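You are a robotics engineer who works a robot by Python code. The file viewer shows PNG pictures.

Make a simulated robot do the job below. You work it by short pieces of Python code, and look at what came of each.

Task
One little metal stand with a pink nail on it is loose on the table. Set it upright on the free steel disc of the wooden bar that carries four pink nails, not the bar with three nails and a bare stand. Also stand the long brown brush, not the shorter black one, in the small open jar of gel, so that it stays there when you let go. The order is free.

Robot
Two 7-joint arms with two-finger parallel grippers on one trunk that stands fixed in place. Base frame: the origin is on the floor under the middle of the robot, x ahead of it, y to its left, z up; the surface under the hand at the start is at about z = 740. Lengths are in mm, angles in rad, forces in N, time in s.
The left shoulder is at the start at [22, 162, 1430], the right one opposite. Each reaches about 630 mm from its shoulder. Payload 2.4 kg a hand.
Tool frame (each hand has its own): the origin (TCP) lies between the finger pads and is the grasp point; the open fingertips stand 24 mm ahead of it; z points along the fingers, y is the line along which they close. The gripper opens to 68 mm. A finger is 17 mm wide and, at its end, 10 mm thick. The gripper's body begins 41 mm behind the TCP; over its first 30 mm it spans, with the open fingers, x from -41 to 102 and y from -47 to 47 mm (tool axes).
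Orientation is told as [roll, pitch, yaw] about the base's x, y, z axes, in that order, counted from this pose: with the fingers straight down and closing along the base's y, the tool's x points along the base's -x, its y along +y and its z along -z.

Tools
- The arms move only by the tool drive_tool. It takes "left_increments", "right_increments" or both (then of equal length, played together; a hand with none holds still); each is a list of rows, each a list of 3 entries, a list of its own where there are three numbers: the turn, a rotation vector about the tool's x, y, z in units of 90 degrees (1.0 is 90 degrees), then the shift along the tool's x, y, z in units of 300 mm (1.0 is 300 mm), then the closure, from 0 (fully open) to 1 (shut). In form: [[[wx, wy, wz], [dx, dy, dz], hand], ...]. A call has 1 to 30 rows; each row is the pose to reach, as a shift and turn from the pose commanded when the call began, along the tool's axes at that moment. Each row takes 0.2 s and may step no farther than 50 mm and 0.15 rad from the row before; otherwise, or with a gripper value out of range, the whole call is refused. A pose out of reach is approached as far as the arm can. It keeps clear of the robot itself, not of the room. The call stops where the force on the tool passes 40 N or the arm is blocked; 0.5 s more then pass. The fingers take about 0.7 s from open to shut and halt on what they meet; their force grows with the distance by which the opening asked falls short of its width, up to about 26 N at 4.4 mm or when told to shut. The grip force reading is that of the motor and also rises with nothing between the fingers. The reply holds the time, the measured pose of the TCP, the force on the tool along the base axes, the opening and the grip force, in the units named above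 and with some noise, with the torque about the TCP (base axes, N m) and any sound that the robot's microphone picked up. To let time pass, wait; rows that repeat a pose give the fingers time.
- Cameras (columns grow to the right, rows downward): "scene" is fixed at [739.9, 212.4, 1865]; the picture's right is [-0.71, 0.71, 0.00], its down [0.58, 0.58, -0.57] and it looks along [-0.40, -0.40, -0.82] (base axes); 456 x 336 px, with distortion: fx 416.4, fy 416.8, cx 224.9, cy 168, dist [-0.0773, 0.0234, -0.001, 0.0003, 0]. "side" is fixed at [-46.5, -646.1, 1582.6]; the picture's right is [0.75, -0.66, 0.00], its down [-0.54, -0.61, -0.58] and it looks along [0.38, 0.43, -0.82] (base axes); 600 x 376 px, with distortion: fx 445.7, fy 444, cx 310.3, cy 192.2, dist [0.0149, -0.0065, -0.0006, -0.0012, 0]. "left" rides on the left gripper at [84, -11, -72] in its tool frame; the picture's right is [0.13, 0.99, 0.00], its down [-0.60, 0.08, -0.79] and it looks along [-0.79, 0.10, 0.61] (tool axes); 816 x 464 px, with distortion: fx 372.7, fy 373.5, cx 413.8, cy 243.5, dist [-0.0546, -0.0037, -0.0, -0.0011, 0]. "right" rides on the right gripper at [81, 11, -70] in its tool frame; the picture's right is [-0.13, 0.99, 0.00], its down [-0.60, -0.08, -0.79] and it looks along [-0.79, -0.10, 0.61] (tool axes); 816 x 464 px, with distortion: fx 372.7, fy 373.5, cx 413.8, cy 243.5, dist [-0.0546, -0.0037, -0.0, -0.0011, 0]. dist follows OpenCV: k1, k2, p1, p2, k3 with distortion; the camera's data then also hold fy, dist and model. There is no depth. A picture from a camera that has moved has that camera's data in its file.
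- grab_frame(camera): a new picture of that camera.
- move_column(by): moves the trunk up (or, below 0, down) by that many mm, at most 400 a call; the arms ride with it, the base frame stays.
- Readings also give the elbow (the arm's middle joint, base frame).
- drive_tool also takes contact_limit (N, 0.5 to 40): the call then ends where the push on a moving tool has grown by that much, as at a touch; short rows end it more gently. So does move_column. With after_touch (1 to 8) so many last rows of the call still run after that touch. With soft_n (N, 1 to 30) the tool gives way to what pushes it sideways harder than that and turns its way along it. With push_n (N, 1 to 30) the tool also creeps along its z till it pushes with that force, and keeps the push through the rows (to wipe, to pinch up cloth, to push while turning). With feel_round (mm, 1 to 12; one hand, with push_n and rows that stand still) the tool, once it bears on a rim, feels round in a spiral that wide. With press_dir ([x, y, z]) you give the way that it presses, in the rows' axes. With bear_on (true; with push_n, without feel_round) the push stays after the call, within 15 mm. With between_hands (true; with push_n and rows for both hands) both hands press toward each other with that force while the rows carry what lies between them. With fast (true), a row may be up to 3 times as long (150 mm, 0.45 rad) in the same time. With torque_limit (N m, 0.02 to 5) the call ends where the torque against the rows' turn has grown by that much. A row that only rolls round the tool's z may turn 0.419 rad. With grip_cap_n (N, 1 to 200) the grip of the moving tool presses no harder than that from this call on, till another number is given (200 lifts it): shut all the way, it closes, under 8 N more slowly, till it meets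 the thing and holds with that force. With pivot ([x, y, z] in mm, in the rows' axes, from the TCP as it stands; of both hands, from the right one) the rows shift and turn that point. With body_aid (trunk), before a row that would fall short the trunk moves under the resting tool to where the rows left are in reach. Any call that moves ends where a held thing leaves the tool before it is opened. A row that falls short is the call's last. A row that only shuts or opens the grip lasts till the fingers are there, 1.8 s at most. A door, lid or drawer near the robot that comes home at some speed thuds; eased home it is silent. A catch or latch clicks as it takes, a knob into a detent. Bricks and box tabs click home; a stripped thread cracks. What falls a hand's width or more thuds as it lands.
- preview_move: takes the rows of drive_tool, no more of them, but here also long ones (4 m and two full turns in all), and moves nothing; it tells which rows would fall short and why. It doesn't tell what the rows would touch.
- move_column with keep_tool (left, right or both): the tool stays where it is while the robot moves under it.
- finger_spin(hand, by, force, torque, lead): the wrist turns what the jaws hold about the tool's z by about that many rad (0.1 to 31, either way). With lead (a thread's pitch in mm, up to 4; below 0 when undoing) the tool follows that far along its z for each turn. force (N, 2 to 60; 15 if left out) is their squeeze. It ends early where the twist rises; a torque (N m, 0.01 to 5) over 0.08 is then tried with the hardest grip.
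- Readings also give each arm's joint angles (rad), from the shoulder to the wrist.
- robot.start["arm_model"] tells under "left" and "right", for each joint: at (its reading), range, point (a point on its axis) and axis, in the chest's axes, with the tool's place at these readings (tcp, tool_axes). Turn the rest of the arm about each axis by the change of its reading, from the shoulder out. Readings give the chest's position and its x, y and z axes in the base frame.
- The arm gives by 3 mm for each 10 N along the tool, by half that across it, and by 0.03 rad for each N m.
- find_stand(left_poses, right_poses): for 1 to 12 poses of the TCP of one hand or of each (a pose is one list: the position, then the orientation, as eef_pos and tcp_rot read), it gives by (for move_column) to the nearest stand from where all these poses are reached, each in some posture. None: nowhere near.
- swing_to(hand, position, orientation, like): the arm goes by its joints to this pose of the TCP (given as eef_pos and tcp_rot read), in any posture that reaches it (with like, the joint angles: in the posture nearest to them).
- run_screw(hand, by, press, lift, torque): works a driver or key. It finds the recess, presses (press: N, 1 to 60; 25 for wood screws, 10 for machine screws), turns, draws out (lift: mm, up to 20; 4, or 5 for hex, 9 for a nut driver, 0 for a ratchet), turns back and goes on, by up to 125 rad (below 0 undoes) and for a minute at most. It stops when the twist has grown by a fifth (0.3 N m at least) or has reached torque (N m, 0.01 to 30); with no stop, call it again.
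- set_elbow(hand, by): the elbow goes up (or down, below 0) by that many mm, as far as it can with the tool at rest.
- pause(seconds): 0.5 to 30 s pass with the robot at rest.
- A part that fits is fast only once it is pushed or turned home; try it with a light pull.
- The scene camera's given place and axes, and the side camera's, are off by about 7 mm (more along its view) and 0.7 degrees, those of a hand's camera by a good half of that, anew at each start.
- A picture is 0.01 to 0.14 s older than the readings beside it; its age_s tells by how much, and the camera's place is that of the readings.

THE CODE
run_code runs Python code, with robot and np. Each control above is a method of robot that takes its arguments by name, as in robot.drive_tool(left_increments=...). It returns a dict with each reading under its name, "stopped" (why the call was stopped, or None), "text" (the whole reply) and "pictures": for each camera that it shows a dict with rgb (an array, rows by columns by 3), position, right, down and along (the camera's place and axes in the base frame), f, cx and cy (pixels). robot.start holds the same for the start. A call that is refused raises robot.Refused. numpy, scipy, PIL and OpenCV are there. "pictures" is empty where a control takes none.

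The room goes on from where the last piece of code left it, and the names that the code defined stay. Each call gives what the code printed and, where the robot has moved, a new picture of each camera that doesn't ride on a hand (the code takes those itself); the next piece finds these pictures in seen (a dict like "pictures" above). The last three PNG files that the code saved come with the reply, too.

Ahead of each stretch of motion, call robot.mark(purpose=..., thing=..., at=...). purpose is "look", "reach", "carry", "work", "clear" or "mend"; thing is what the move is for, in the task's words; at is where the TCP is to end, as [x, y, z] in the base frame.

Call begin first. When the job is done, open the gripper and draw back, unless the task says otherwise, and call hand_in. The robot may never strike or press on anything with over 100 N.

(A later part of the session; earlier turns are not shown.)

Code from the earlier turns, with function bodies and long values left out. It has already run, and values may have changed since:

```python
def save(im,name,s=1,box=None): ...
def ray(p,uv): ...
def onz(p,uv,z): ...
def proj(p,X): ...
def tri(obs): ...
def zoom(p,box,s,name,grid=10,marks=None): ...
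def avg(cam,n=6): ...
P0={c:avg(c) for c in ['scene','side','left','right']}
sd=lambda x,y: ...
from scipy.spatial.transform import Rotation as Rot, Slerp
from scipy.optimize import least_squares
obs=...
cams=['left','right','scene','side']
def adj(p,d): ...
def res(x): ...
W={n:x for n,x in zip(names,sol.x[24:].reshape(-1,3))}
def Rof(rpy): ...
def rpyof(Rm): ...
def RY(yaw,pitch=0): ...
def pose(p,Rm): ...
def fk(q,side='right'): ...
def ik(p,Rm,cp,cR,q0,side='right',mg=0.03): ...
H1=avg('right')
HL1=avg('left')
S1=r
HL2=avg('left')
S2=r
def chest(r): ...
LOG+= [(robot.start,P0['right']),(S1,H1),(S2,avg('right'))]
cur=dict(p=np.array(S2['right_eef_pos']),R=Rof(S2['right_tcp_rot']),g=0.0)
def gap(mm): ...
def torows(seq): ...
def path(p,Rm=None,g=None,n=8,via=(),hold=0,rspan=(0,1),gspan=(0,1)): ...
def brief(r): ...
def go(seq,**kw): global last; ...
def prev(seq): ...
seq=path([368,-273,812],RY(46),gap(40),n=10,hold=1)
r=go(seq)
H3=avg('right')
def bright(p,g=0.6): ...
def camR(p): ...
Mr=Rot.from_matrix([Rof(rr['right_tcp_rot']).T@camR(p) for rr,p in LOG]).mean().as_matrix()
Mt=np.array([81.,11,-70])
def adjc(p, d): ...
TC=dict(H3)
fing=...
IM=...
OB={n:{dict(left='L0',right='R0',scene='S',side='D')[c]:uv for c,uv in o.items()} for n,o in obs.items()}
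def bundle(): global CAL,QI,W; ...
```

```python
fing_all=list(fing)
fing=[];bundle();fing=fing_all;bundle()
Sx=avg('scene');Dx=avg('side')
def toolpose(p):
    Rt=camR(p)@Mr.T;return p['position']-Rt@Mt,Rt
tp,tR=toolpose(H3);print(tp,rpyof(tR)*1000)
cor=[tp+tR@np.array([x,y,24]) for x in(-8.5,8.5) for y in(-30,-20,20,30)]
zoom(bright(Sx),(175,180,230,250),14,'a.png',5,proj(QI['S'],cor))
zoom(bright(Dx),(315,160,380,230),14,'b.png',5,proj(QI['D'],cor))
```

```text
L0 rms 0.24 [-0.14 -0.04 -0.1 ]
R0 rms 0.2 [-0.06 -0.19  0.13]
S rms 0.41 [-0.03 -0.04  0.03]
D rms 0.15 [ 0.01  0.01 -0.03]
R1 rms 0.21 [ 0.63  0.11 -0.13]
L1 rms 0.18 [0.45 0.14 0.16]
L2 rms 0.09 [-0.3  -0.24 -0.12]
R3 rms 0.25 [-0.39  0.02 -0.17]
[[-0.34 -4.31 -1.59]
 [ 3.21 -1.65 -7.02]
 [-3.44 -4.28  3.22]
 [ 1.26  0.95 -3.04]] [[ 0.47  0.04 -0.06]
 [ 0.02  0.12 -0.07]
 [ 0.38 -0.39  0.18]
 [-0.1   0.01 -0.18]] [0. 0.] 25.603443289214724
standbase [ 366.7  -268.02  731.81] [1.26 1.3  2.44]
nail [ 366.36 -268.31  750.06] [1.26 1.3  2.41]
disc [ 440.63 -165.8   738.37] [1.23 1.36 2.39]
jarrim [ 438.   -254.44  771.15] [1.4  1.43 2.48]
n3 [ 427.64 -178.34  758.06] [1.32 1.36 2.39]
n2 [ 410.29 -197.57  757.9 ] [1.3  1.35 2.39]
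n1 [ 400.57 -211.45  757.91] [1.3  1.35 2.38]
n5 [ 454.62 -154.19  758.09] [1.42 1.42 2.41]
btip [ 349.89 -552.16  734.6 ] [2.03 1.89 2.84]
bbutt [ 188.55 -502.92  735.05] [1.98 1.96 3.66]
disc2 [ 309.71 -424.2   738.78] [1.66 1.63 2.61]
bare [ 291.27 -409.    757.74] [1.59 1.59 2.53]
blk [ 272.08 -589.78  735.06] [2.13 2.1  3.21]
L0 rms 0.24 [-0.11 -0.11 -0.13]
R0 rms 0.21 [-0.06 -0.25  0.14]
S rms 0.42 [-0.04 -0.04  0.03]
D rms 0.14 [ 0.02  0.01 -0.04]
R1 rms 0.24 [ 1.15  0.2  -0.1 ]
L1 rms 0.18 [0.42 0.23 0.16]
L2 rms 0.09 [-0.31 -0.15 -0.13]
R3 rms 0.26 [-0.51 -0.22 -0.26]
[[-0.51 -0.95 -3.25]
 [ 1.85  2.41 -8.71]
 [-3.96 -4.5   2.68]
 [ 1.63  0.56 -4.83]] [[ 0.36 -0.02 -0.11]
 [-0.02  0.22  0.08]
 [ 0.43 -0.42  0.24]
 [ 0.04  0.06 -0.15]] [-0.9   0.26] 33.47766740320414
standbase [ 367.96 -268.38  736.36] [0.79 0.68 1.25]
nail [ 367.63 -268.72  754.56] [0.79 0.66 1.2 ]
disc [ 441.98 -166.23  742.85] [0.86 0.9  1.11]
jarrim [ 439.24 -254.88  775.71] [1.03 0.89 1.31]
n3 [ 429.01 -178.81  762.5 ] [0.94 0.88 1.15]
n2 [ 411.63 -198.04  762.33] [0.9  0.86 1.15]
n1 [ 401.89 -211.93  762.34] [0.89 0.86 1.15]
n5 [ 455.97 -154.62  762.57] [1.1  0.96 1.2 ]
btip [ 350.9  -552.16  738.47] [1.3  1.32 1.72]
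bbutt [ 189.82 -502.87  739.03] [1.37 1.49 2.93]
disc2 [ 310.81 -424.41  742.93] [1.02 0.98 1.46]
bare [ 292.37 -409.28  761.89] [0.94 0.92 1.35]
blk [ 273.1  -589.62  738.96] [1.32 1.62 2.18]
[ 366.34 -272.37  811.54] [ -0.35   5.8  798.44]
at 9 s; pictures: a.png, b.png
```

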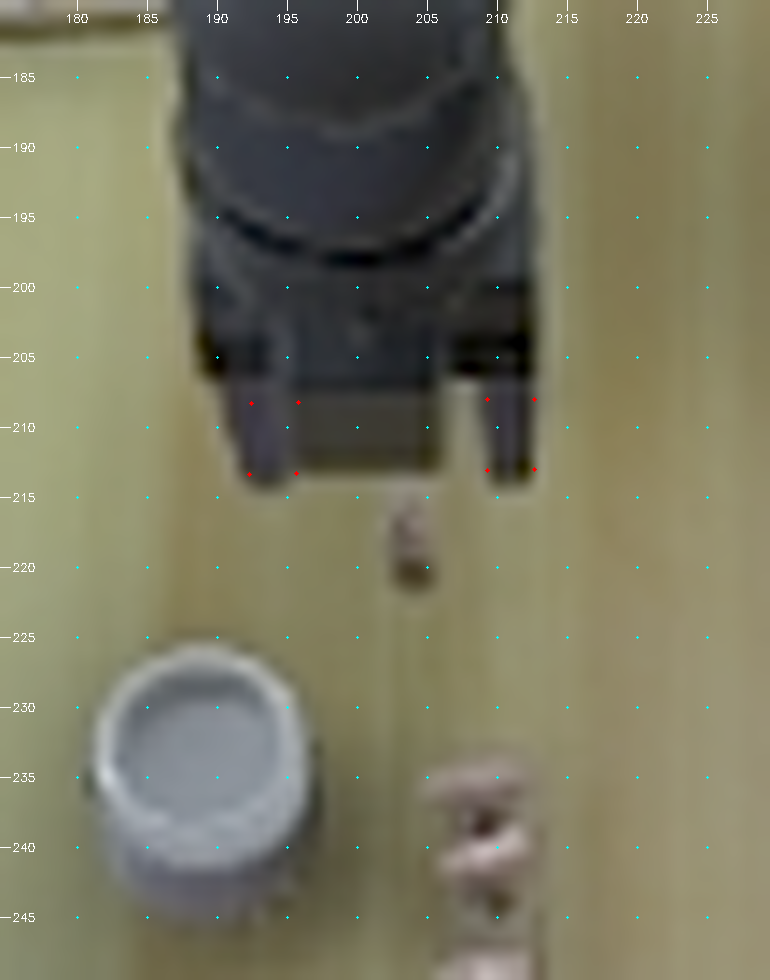

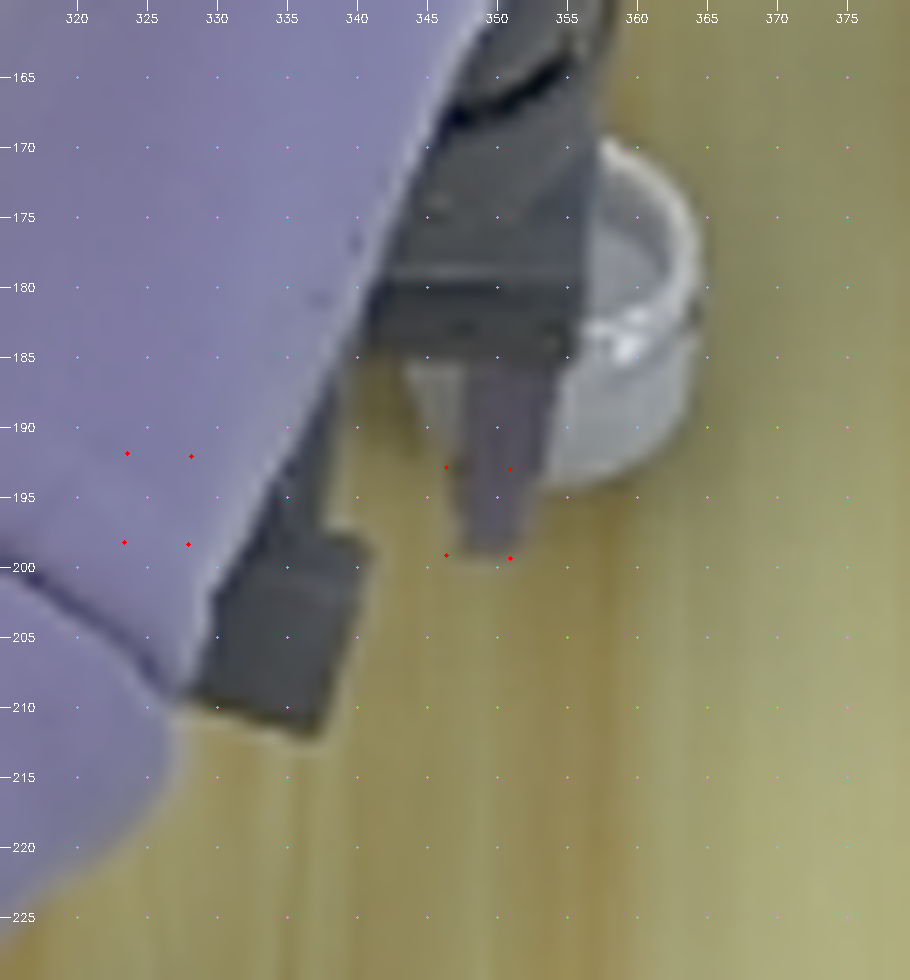

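```python
q=QI['R3']
a=onz(q,(410.5,100),753);b=onz(q,(415,137),753);print(a,b,np.degrees(np.arctan2(*(b-a)[[1,0]])))
print('tip',tri([(QI['R1'],(392,258.2)),(QI['L1'],(44.7,189.7)),(q,(410.3,99.7))]),'back',tri([(QI['R1'],(413.3,265)),(QI['L1'],(71.5,200.5)),(q,(414.8,139))]))
print('w',np.linalg.norm(onz(q,(402.3,125),753)-onz(q,(425.5,123),753)),'base',np.linalg.norm(onz(q,(401,99.5),736.5)-onz(q,(425.5,97.5),736.5)))
print('bar dir',np.degrees(np.arctan2(*(W['n5']-W['n1'])[[1,0]])),np.degrees(np.arctan2(*(onz(q,(450,283),742.5)-onz(q,(443,186),742.5))[[1,0]])))
tgt=np.array([368.5,-268.8,767])
robot.mark(purpose='reach',thing='loose metal stand with a pink nail',at=[368.5,-268.8,760])
r=go(path(tgt,RY(46),gap(28),n=7,via=[[368.5,-268.8,795]],hold=1))
H4=avg('right');LOG.append((r,H4));print(toolpose(H4)[0])
zoom(bright(H4,.75),(320,110,500,260),7,'a.png',10,proj(adjc(H4,CAL['right']),[W['standbase'],W['nail']]))
```

```text
[ 361.6  -274.85  753.  ] [ 374.4  -262.31  753.  ] 44.40355446720486
tip (array([ 360.88, -276.16,  755.49]), [0.8, 0.8, 0.6]) back (array([ 374.53, -262.18,  753.73]), [0.1, 0.4, 0.3])
w 9.881329703595867 base 11.021541136975738
bar dir 46.65499794439677 45.07849182000728
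time: 10.6
right_eef_pos: [368.5, -267.0, 767.1]
right_tcp_rot: [0.0, 0.008, 0.808]
right_force: [-0.4, -0.2, -0.2]
right_ft_torque: [0.01, 0.0, 0.0]
right_opening: 26.9
right_grip_force: 0.1
right_joint angles: [0.628, 0.822, -0.59, 1.56, 0.929, -1.618, -0.429]
right_elbow: [151.5, -328.3, 937.6]
right joints allow a turn about the tool's z of: [4.712, -2.618]
chest position: [33.6, -1.7, 1083.5]
stopped None cmd [ 368.5 -268.8  767. ] [0.0, 0.0, 0.803]
[ 367.86 -267.81  764.28]
at 11 s; pictures: scene, side, a.png
```

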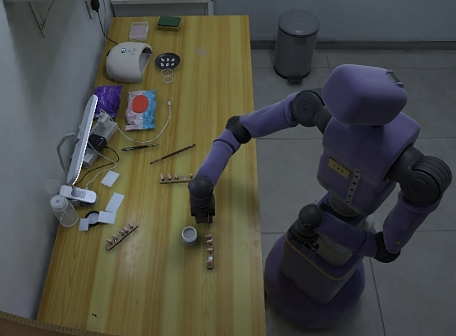

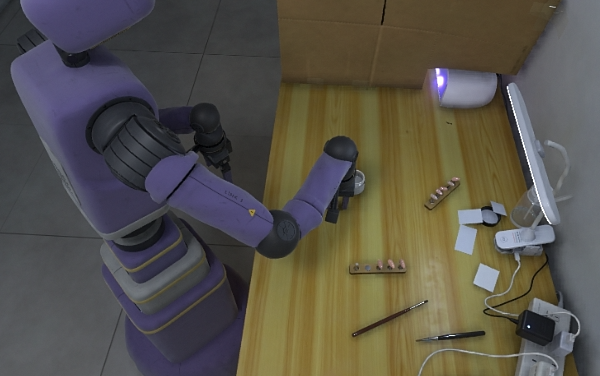

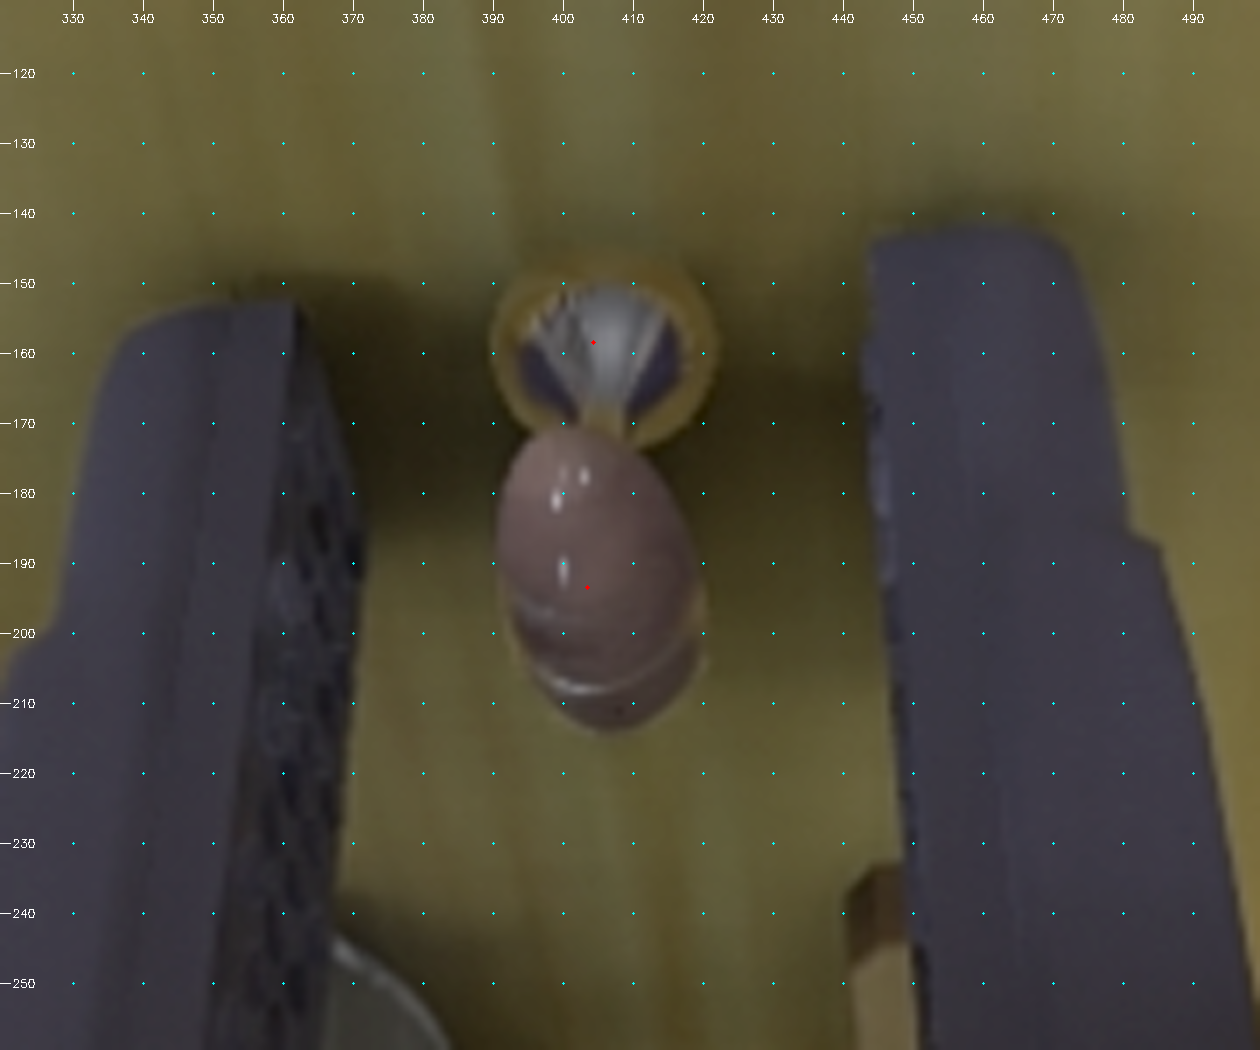

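```python
IM['R4']=('right',H4);OB['standbase']['R4']=(405.8,159.3);OB['nail']['R4']=(405,192.3)
fing+= [((1,-13.45),(362.3,152.2)),((1,13.45),(443.5,143.7)),((-1,-13.45),(372,185))]
p0=cur['p'].copy();dy=cur['R'][:,1]*0.4
seq=[(p0+dy*min(1,i/3)+[0,0,-0.8*i],cur['R'],cur['g']) for i in range(1,14)]
r=go(seq,contact_limit=2.0)
H5=avg('right');LOG.append((r,H5));print(toolpose(H5)[0])
zoom(bright(H5,.75),(320,110,500,260),7,'a.png',10,proj(adjc(H5,CAL['right']),[W['standbase'],W['nail']]))
```

```text
time: 12.6
right_eef_pos: [368.5, -269.1, 765.0]
right_tcp_rot: [0.0, 0.008, 0.808]
right_force: [-0.1, -0.7, 0.2]
right_ft_torque: [0.0, 0.03, -0.02]
right_opening: 26.9
right_grip_force: 0.0
right_joint angles: [0.623, 0.822, -0.59, 1.555, 0.927, -1.609, -0.433]
right_elbow: [152.4, -329.1, 941.6]
right joints allow a turn about the tool's z of: [4.712, -2.618]
chest position: [33.6, -1.7, 1083.5]
stopped in row 7 (right hand): the force on the tool changed by as much as was asked; the commanded pose now lies on the row's line, as far along as the tool got
stopped stopped in row 7 (right hand): the force on the tool changed by as much as was asked; the commanded pose now lies on the row's line, as far along as the tool got cmd [ 368.5 -269.1  765. ] [0.0, 0.008, 0.808]
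[ 367.66 -269.18  761.73]
at 13 s; pictures: scene, side, a.png
```

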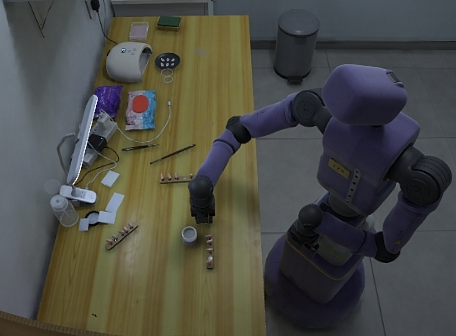

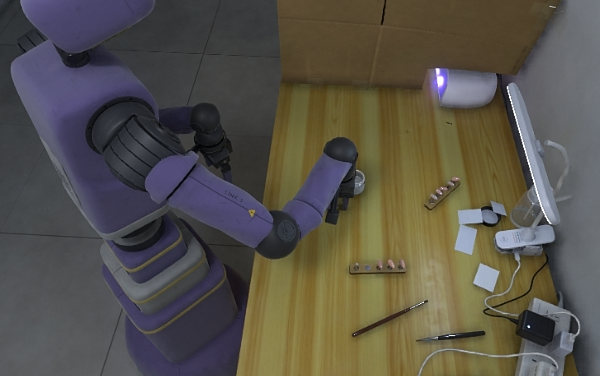

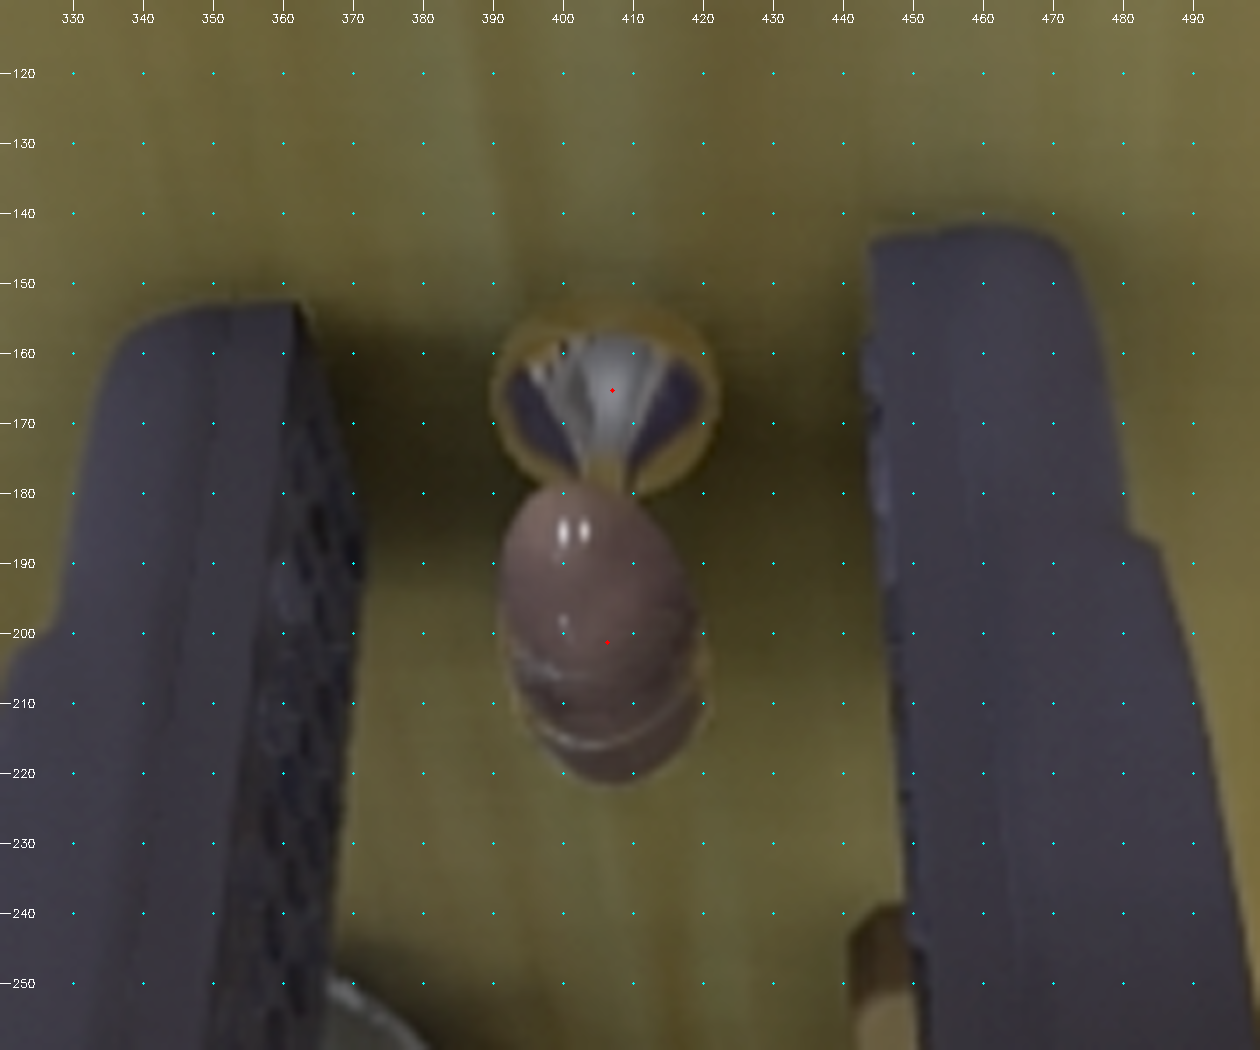

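```python
def fkw(r):
    cp,cR=chest(r);a,b,_=fk(np.array(r['right_joint angles']));return cR@a+cp,cR@b
for rr,p in LOG: print(fkw(rr)[0],np.array(rr['right_eef_pos']),toolpose(p)[0])
cur['p']=p0+dy+[0,0,-3.7];cur['R']=RY(46)
seq=[(cur['p']+[0,0,0.2],cur['R'],1.0)]*7
r=go(seq,grip_cap_n=7)
H6=avg('right');LOG.append((r,H6));print(toolpose(H6)[0],fkw(r)[0])
zoom(bright(H6,.75),(320,110,500,260),7,'a.png',10)
```

```text
[ 215.33 -244.02 1065.05] [ 217.9 -245.8 1065.7] [ 216.56 -244.51 1063.22]
[ 214.72 -243.    845.71] [ 216.2 -244.6  845.3] [ 216.22 -246.13  843.89]
[ 214.34 -242.73  847.79] [ 216.3 -244.1  844.8] [ 216.78 -244.97  842.94]
[ 365.63 -269.65  815.19] [ 368.5 -272.4  812.1] [ 366.34 -272.37  811.54]
[ 366.7  -265.11  768.86] [ 368.5 -267.   767.1] [ 367.86 -267.81  764.28]
[ 366.4  -265.86  766.59] [ 368.5 -269.1  765. ] [ 367.66 -269.18  761.73]
time: 15.6
right_eef_pos: [367.6, -268.1, 764.0]
right_tcp_rot: [0.0, 0.008, 0.808]
right_force: [0.6, -1.1, 0.6]
right_mean force: [0.0, -0.16, 0.16]
right_ft_torque: [-0.02, 0.0, 0.0]
right_opening: 10.3
right_grip_force: 6.8
right_joint angles: [0.62, 0.826, -0.59, 1.559, 0.927, -1.611, -0.431]
right_elbow: [151.9, -327.3, 939.0]
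right joints allow a turn about the tool's z of: [4.712, -2.618]
chest position: [33.5, -1.7, 1083.5]
stopped None cmd [ 368.21 -268.52  763.5 ] [0.0, 0.0, 0.803]
[ 367.4  -268.09  762.1 ] [ 365.04 -266.9   766.57]
at 16 s; pictures: scene, side, a.png
```

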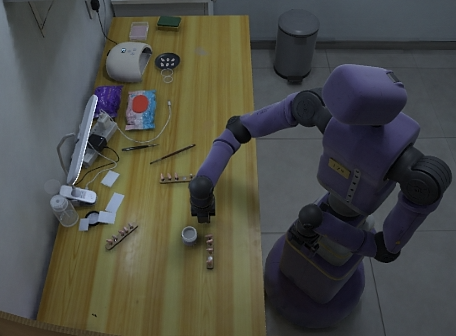

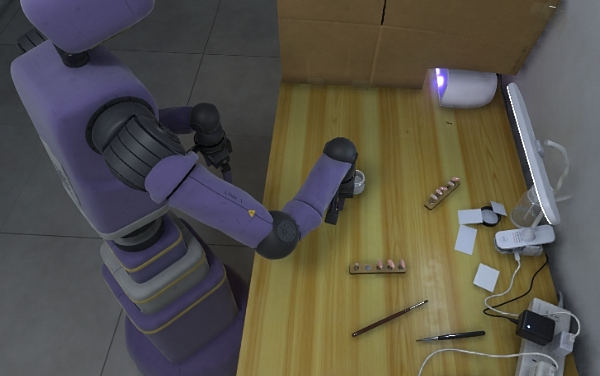

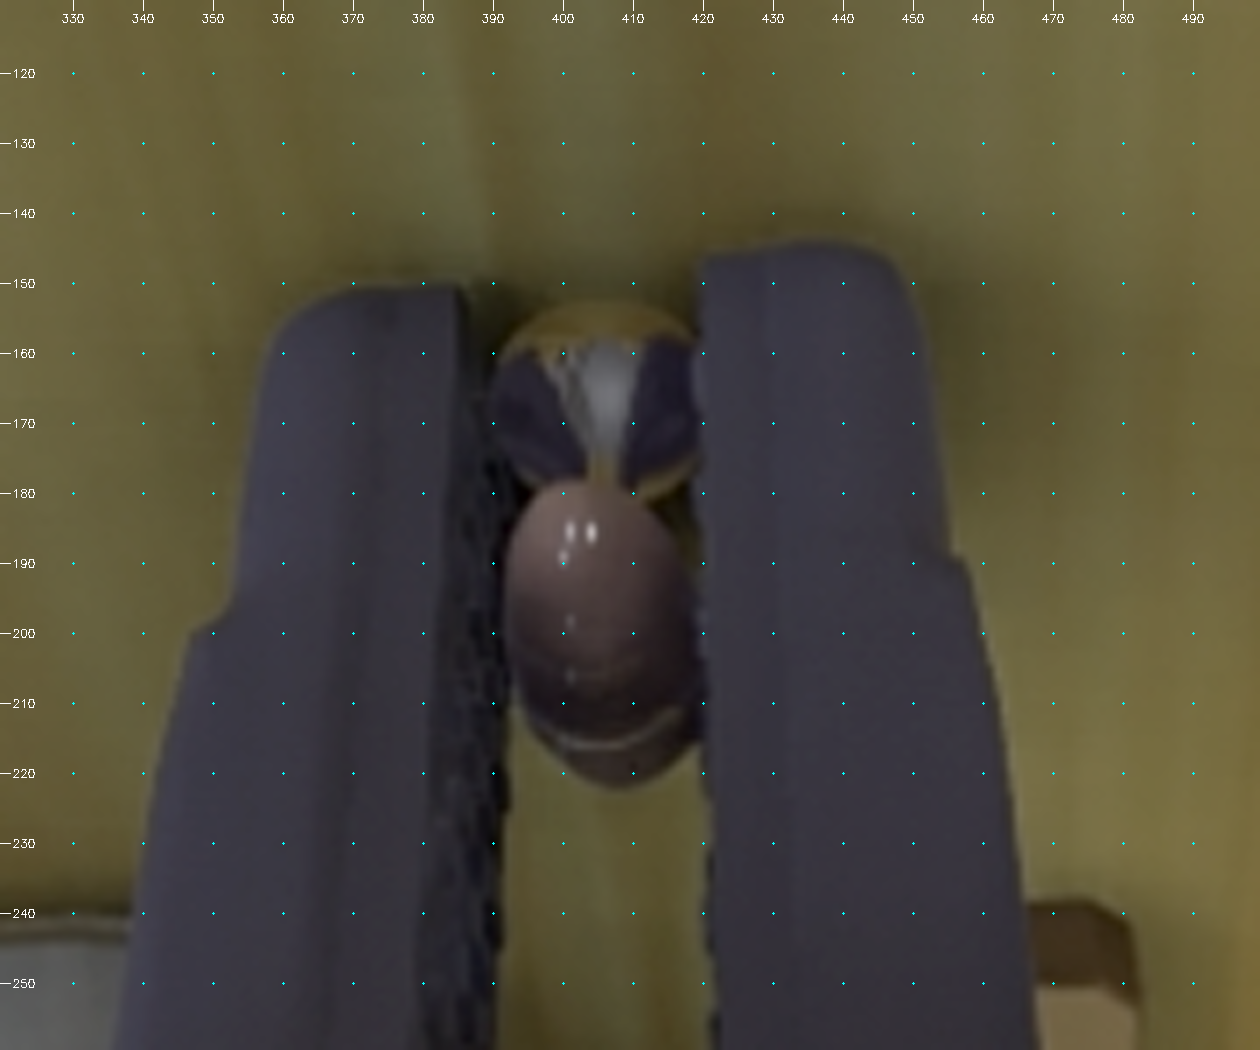

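```python
pg=cur['p'].copy()
dsc=pg+(W['disc']-W['standbase'])+[0,0,1.0];print(dsc)
seq=path([dsc[0],dsc[1],804],n=12,via=[[pg[0],pg[1],815],[pg[0],pg[1],835],[dsc[0],dsc[1],825]],hold=1)
for s in seq: print(s[0])
prev(seq)
robot.mark(purpose='carry',thing='loose metal stand with a pink nail',at=dsc.round(1).tolist())
r=go(seq)
H7=avg('right');LOG.append((r,H7));print(toolpose(H7)[0],fkw(r)[0])
HL7=avg('left')
zoom(bright(H7,.75),(320,50,500,240),6,'a.png',10,proj(adjc(H7,CAL['right']),[W['disc'],W['n3'],W['n5']]))
zoom(bright(HL7,.75),(100,350,230,464),9,'b.png',10)
save(H7['rgb'],'c.png',1.5)
```

```text
[ 442.23 -166.36  770.99]
[ 368.21 -268.52  767.48]
[ 368.33 -268.37  777.73]
[ 369.21 -267.15  791.11]
[ 372.37 -262.79  804.39]
[ 379.53 -252.91  814.92]
[ 391.34 -236.6   821.09]
[ 406.46 -215.73  822.56]
[ 421.7  -194.71  820.1 ]
[ 433.52 -178.39  815.23]
[ 440.03 -169.41  809.83]
[ 442.07 -166.6   805.63]
[ 442.23 -166.36  804.  ]
[ 442.23 -166.36  804.  ]
every row is in reach
time: 17.6
right_eef_pos: [399.8, -222.3, 822.0]
right_tcp_rot: [-0.003, 0.006, 0.8]
right_force: [1.4, -0.3, 0.5]
right_ft_torque: [0.01, 0.02, 0.0]
right_opening: 0.0
right_grip_force: 0.0
right_joint angles: [0.843, 0.686, -0.632, 1.564, 0.918, -1.826, -0.318]
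right_elbow: [194.7, -301.0, 950.3]
right joints allow a turn about the tool's z of: [3.491, -2.793]
chest position: [33.8, -1.5, 1083.5]
stopped in row 7 (right hand): the held thing left the tool; the commanded pose is now the measured one
stopped stopped in row 7 (right hand): the held thing left the tool; the commanded pose is now the measured one cmd [ 399.8 -222.3  822. ] [-0.003, 0.006, 0.8]
[ 399.78 -220.92  819.63] [ 397.93 -218.98  823.9 ]
at 18 s; pictures: scene, side, a.png, b.png, c.png
```

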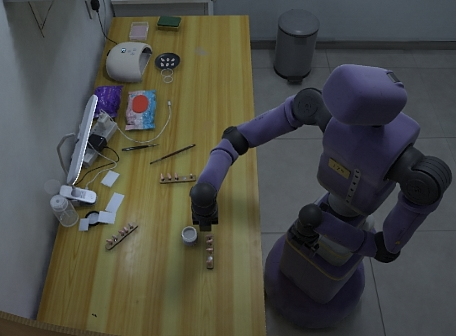

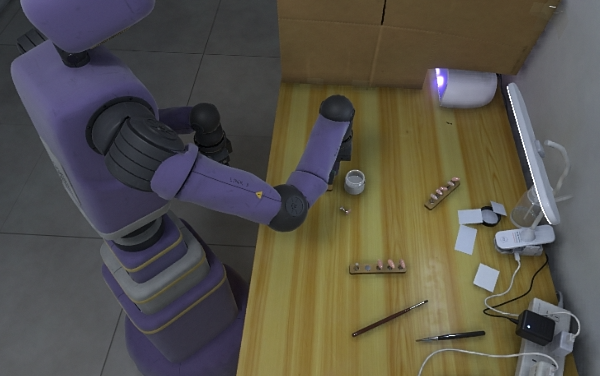

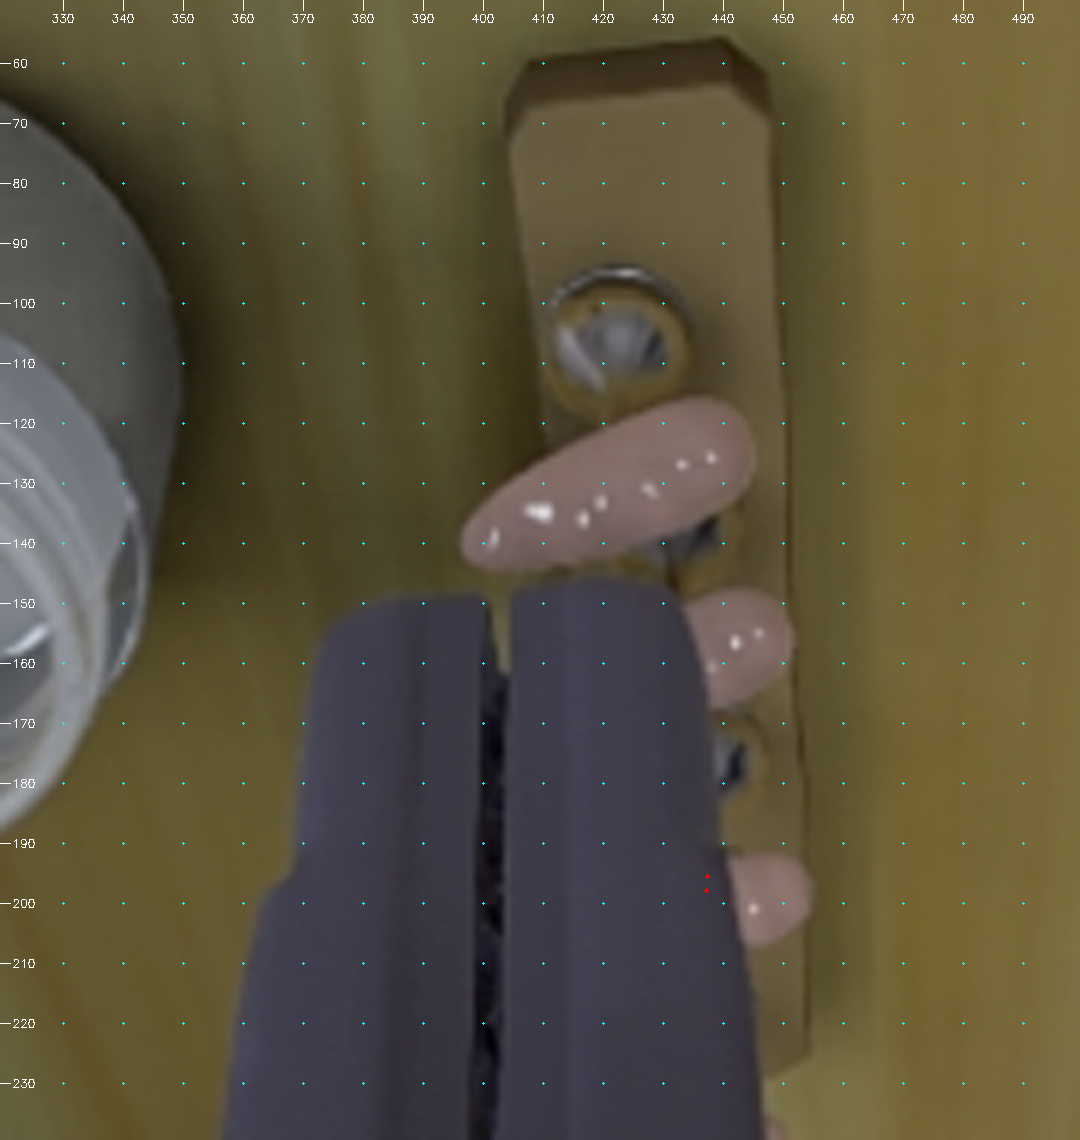

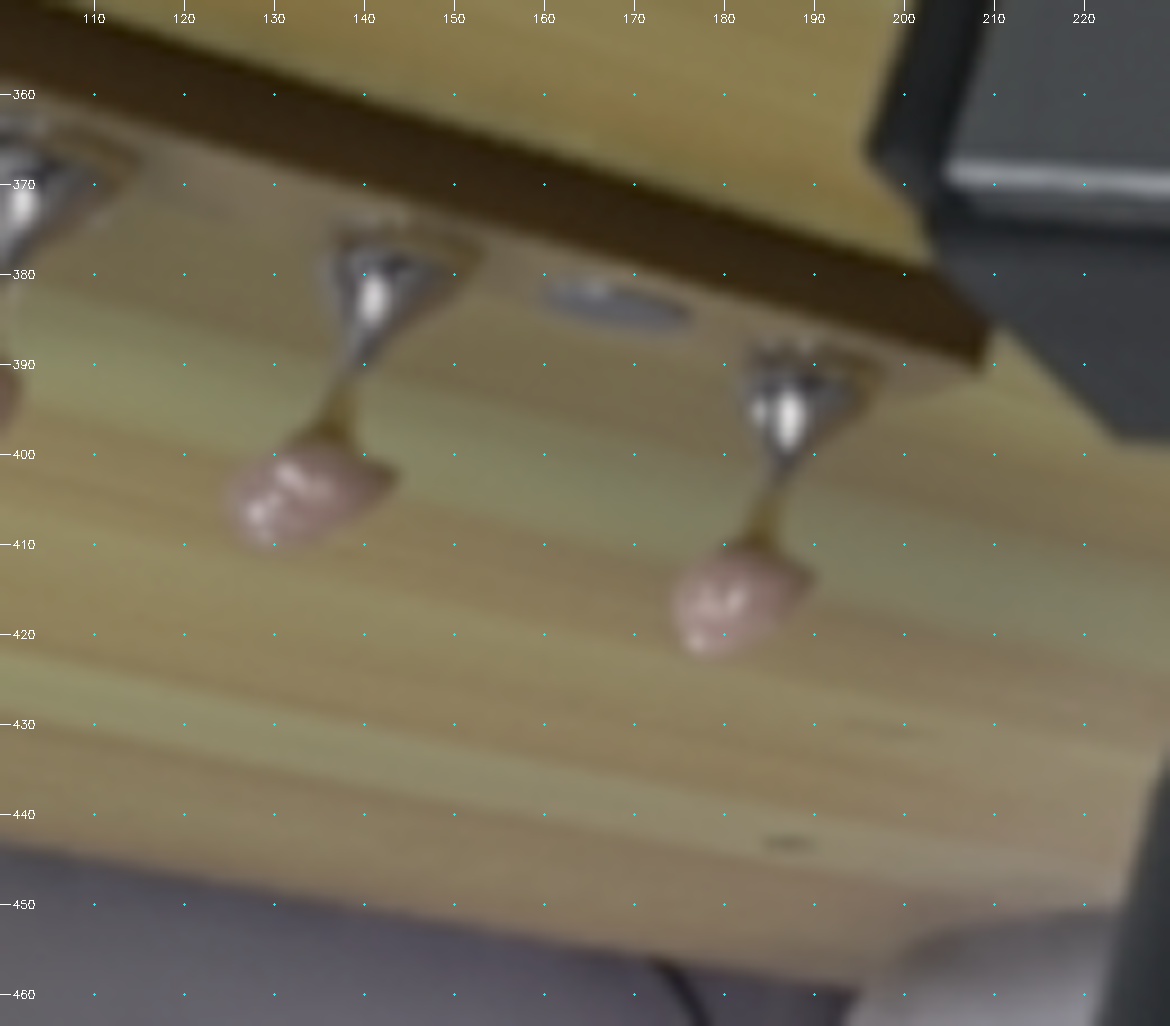

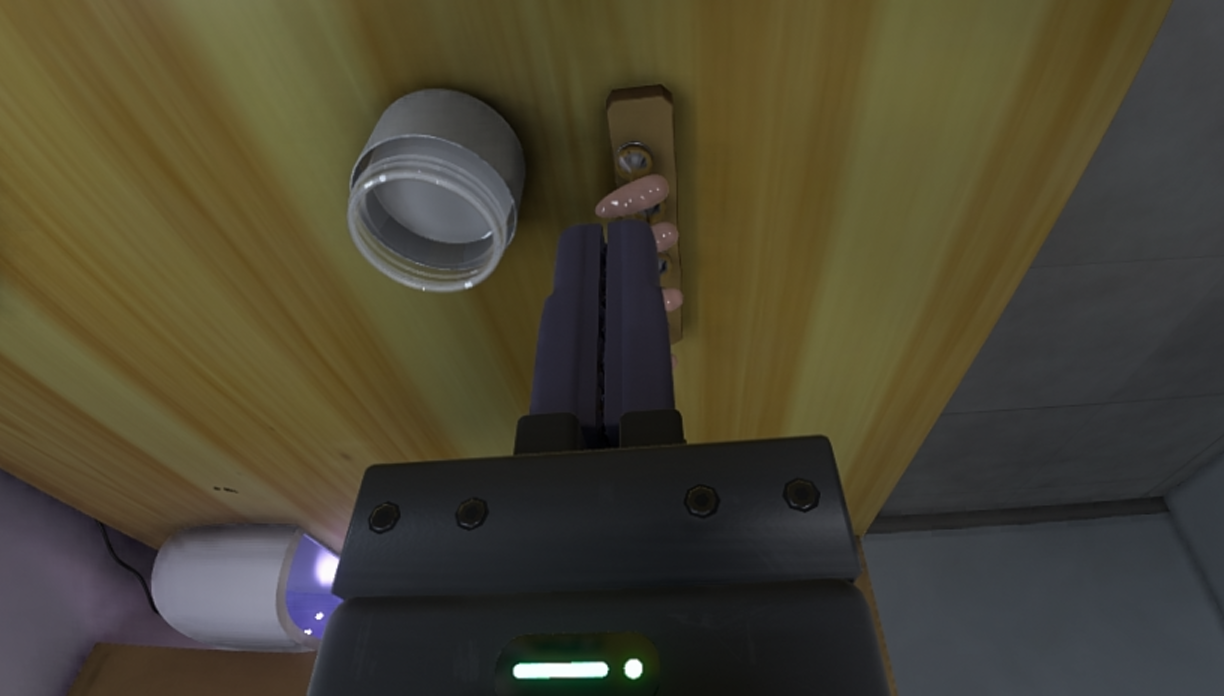

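```python
S7=avg('scene',10);D7=avg('side',10)
zoom(bright(D7,.8),(325,190,365,230),24,'a.png',5)
zoom(bright(S7,.8),(175,195,230,250),16,'b.png',5)
zoom(bright(H7,.75),(220,45,370,210),7,'c.png',10)
print(onz(QI['D'],(344,210),741))
```

```text
[ 374.54 -289.49  741.  ]
at 18 s; pictures: a.png, b.png, c.png
```

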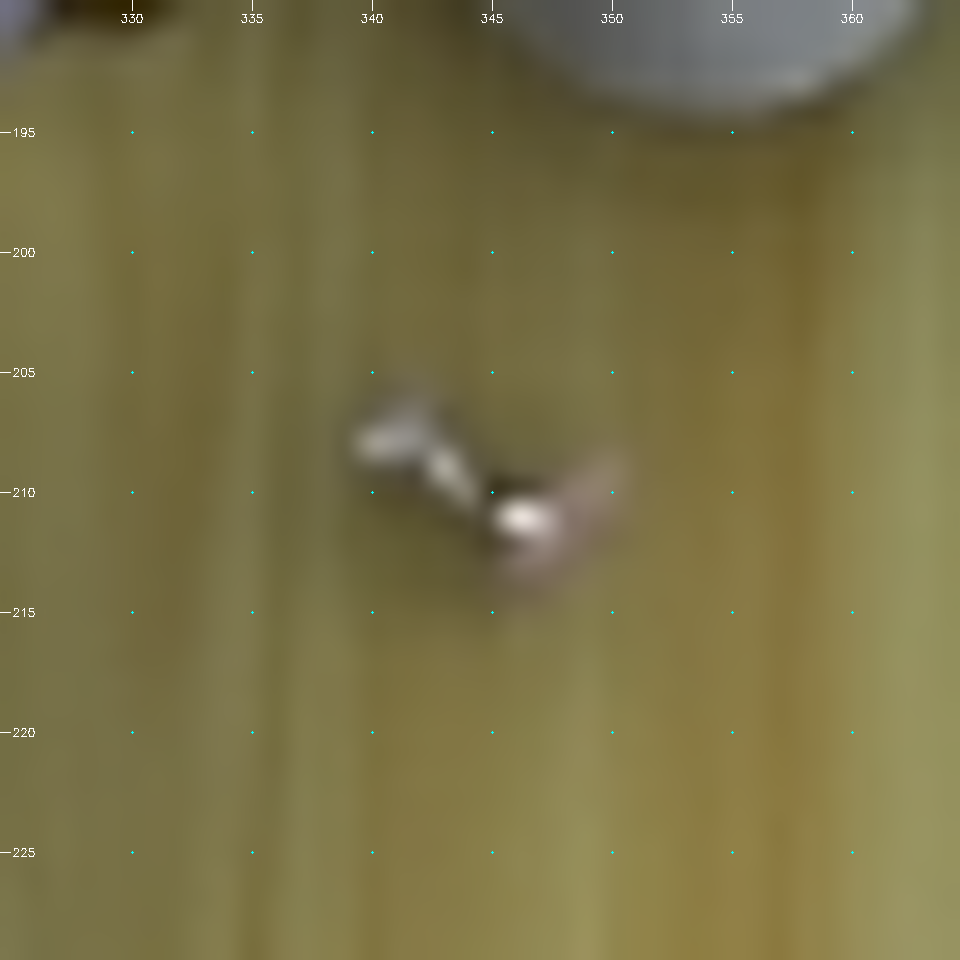

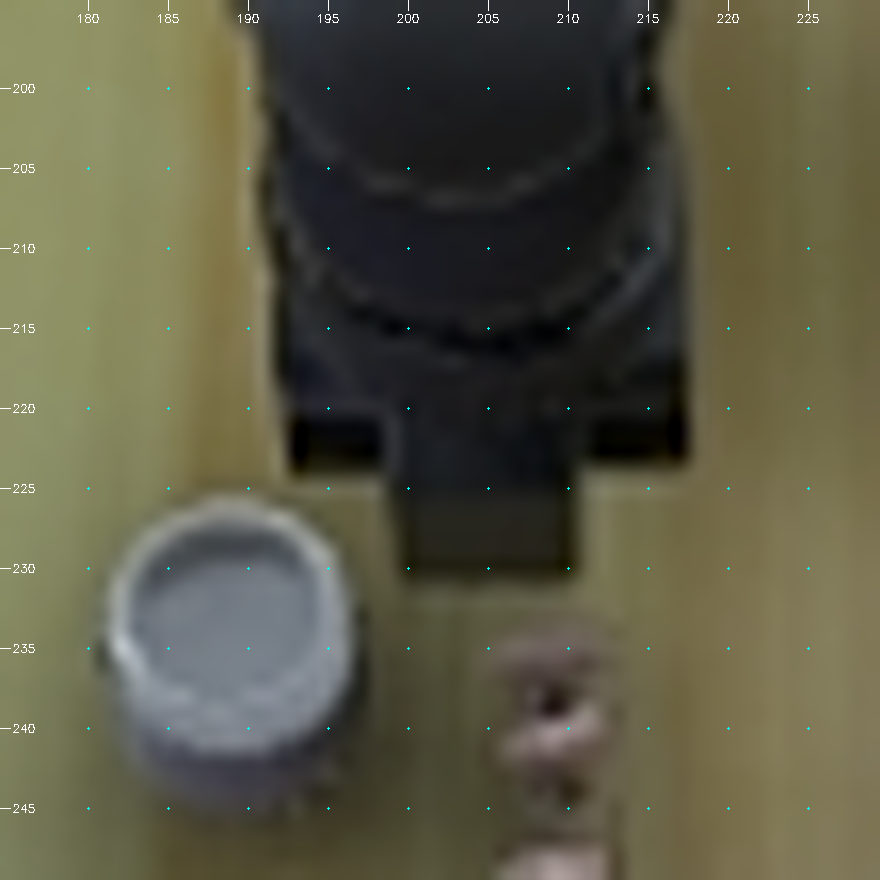

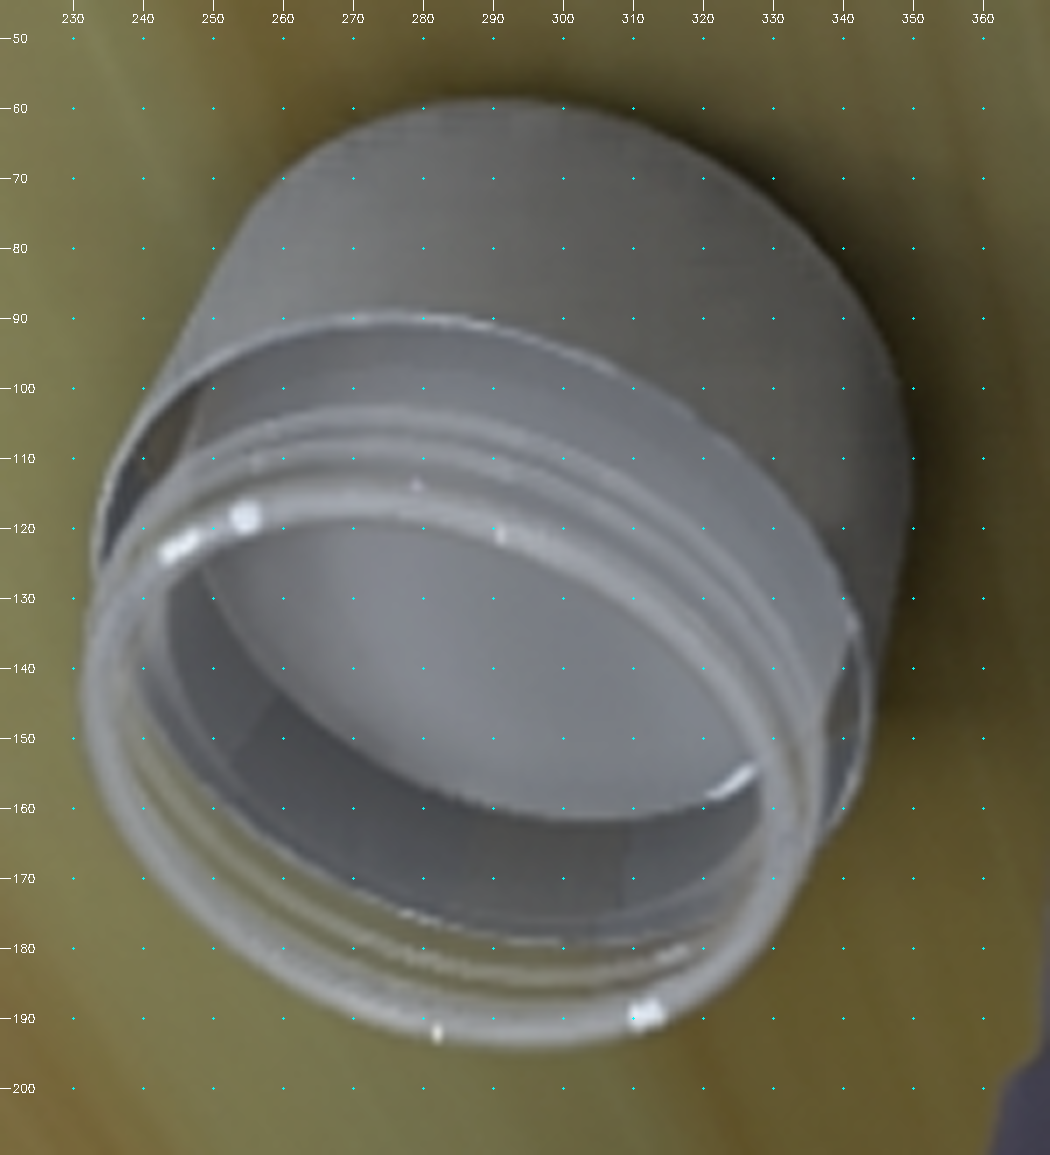

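```python
ft=onz(QI['D'],(340.8,207.2),741);nl=onz(QI['D'],(347.8,211.7),740.5);e1=onz(QI['D'],(350.3,208.5),740.5);e2=onz(QI['D'],(345.5,214.7),740.5)
print(ft,nl,e1,e2,np.degrees(np.arctan2(*(nl-ft)[[1,0]])),np.degrees(np.arctan2(*(e1-e2)[[1,0]])))
print(last['text'])
qn=np.array(last['right_joint angles']);ql=np.array(last['left_joint angles'])
def chest_est(by):
    x=np.interp(-by,[0,220,344,450,500],[4.9,16.3,33,55,70]);pt=np.interp(-by,[0,220,344,450,500],[.009,.057,.12,.21,.27])
    return np.array([x,-2,1428+by]),Rot.from_euler('y',pt).as_matrix()
ct=np.array([-4,0,20.])
for by in(-344,-400,-450,-500):
    cp,cR=chest_est(by);print(by,'left',ik(last['left_eef_pos'],RY(0),cp,cR,ql,'left',mg=0.0))
    for t in(0,30,45,50):
        Rm=RY(-80,t);q,e,el=ik(nl+[0,0,3]-Rm@ct,Rm,cp,cR,qn+[0,0,0,0,0,0,2]);print('  pick',t,q,round(e,1),el)
    for dz in(0,35):
        Rm=RY(46,-40);q,e,el=ik(np.array([442,-166,765+dz])-Rm@ct,Rm,cp,cR,qn);print('  place',q,round(e,1),el)
Rm=RY(-80,50);print(robot.find_stand(right_poses=[pose(nl+[0,0,3]-Rm@ct,Rm)])['text'])
```

```text
[ 374.36 -279.21  741.  ] [ 378.04 -298.25  740.5 ] [ 388.34 -295.78  740.5 ] [ 368.56 -300.61  740.5 ] -79.04463309761215 13.711597982566886
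time: 17.6
left_eef_pos: [226.0, -4.4, 757.0]
left_tcp_rot: [0.003, 0.001, 0.0]
left_force: [0.0, 0.1, -0.2]
left_ft_torque: [0.02, 0.03, 0.01]
left_opening: 68.1
left_grip_force: 0.0
left_joint angles: [0.347, 0.154, -0.969, 2.03, 0.305, -2.016, 1.087]
left_elbow: [118.2, 180.7, 850.1]
right_eef_pos: [399.8, -222.3, 822.0]
right_tcp_rot: [-0.003, 0.006, 0.8]
right_force: [1.4, -0.3, 0.5]
right_ft_torque: [0.01, 0.02, 0.0]
right_opening: 0.0
right_grip_force: 0.0
right_joint angles: [0.843, 0.686, -0.632, 1.564, 0.918, -1.826, -0.318]
right_elbow: [194.7, -301.0, 950.3]
right joints allow a turn about the tool's z of: [3.491, -2.793]
trunk travel left (down, up): [-296.0, 554.0]
chest position: [33.8, -1.5, 1083.5]
chest axes: [[0.9927, 0.0002, -0.1208], [0.0, 1.0, 0.0015], [0.1208, -0.0015, 0.9927]]
stopped in row 7 (right hand): the held thing left the tool; the commanded pose is now the measured one
-344 left (array([ 0.35,  0.16, -0.97,  2.01,  0.31, -2.01,  1.08]), np.float64(5.961145066428952e-06), array([120.01, 177.85, 852.49]))
  pick 0 [ 0.6   0.74 -0.41  1.4   0.82 -1.65  1.58] 0.0 [ 155.95 -315.2   930.52]
  pick 30 [ 0.81  0.67 -0.28  0.76  1.16 -1.71  1.09] 0.0 [ 191.6  -304.53  950.55]
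  pick 45 [ 1.04  0.63 -0.47  0.23  1.37 -1.72  0.8 ] 16.1 [ 224.08 -293.11  981.18]
  pick 50 [ 1.03  0.65 -0.52  0.23  1.49 -1.74  0.79] 25.9 [ 220.59 -295.63  978.56]
  place [ 0.45  0.63 -0.35  1.54  1.08 -1.08 -0.62] 0.0 [ 138.44 -295.5   903.17]
  place [ 0.51  0.73 -0.4   1.65  1.13 -1.11 -0.5 ] 0.0 [ 143.4  -313.16  920.55]
-400 left (array([ 0.85,  0.28, -1.28,  2.2 ,  0.82, -2.01,  1.61]), np.float64(0.0006570945221074584), array([215.99, 203.88, 845.86]))
  pick 0 [ 0.67  0.86 -0.39  1.62  0.96 -1.8   1.69] 0.0 [ 161.85 -337.06  894.99]
  pick 30 [ 0.78  0.84 -0.32  1.11  1.38 -1.8   1.33] 0.0 [ 177.28 -334.92  905.33]
  pick 45 [ 0.98  0.76 -0.37  0.62  1.45 -1.89  1.05] 0.0 [ 209.31 -319.45  920.14]
  pick 50 [ 1.17  0.67 -0.37  0.23  1.32 -1.92  0.83] 2.2 [ 237.35 -303.65  943.34]
  place [ 0.55  0.8  -0.4   1.77  1.15 -1.14 -0.41] 0.0 [ 149.   -326.65  873.91]
  place [ 0.6   0.81 -0.34  1.84  1.17 -1.25 -0.34] 0.0 [ 156.03 -329.11  880.99]
-450 left (array([ 1.15,  0.25, -1.33,  2.31,  1.13, -2.01,  1.89]), np.float64(0.0009196142926343444), array([267.53, 197.55, 839.77]))
  pick 0 [ 0.79  0.96 -0.39  1.74  1.1  -1.91  1.78] 0.0 [ 171.79 -352.54  867.78]
  pick 30 [ 0.84  0.96 -0.32  1.3   1.52 -1.87  1.48] 0.0 [ 176.01 -353.81  874.27]
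  pick 45 [ 0.98  0.96 -0.5   0.96  1.77 -1.88  1.29] 0.0 [ 191.08 -350.28  884.93]
  pick 50 [ 1.    0.88 -0.4   0.81  1.7  -1.98  1.22] 0.0 [ 202.26 -340.    879.71]
  place [ 0.59  0.74 -0.2   1.91  1.13 -1.39 -0.34] 0.0 [ 163.02 -319.22  817.65]
  place [ 0.69  0.75 -0.18  1.95  1.17 -1.5  -0.28] 0.0 [ 176.53 -321.39  828.65]
-500 left (array([ 1.42,  0.18, -1.28,  2.39,  1.42, -2.01,  2.11]), np.float64(0.0011103426632116805), array([308.22, 181.64, 833.16]))
  pick 0 [ 0.99  1.09 -0.44  1.85  1.29 -1.98  1.88] 0.0 [ 183.9  -368.58  848.78]
  pick 30 [ 0.91  1.04 -0.24  1.44  1.62 -1.97  1.62] 0.0 [ 183.07 -364.84  838.29]
  pick 45 [ 0.98  1.04 -0.34  1.17  1.83 -1.98  1.48] 0.0 [ 189.52 -363.61  843.03]
  pick 50 [ 1.03  1.05 -0.44  1.07  1.93 -1.97  1.42] 0.0 [ 193.01 -363.44  847.23]
  place [ 0.74  0.79 -0.15  2.04  1.22 -1.53 -0.21] 0.0 [ 186.47 -329.81  783.81]
  place [ 0.87  0.8  -0.16  2.04  1.28 -1.62 -0.15] 0.0 [ 202.87 -331.62  799.53]
by: -200.0
at 18 s; pictures: scene, side
```

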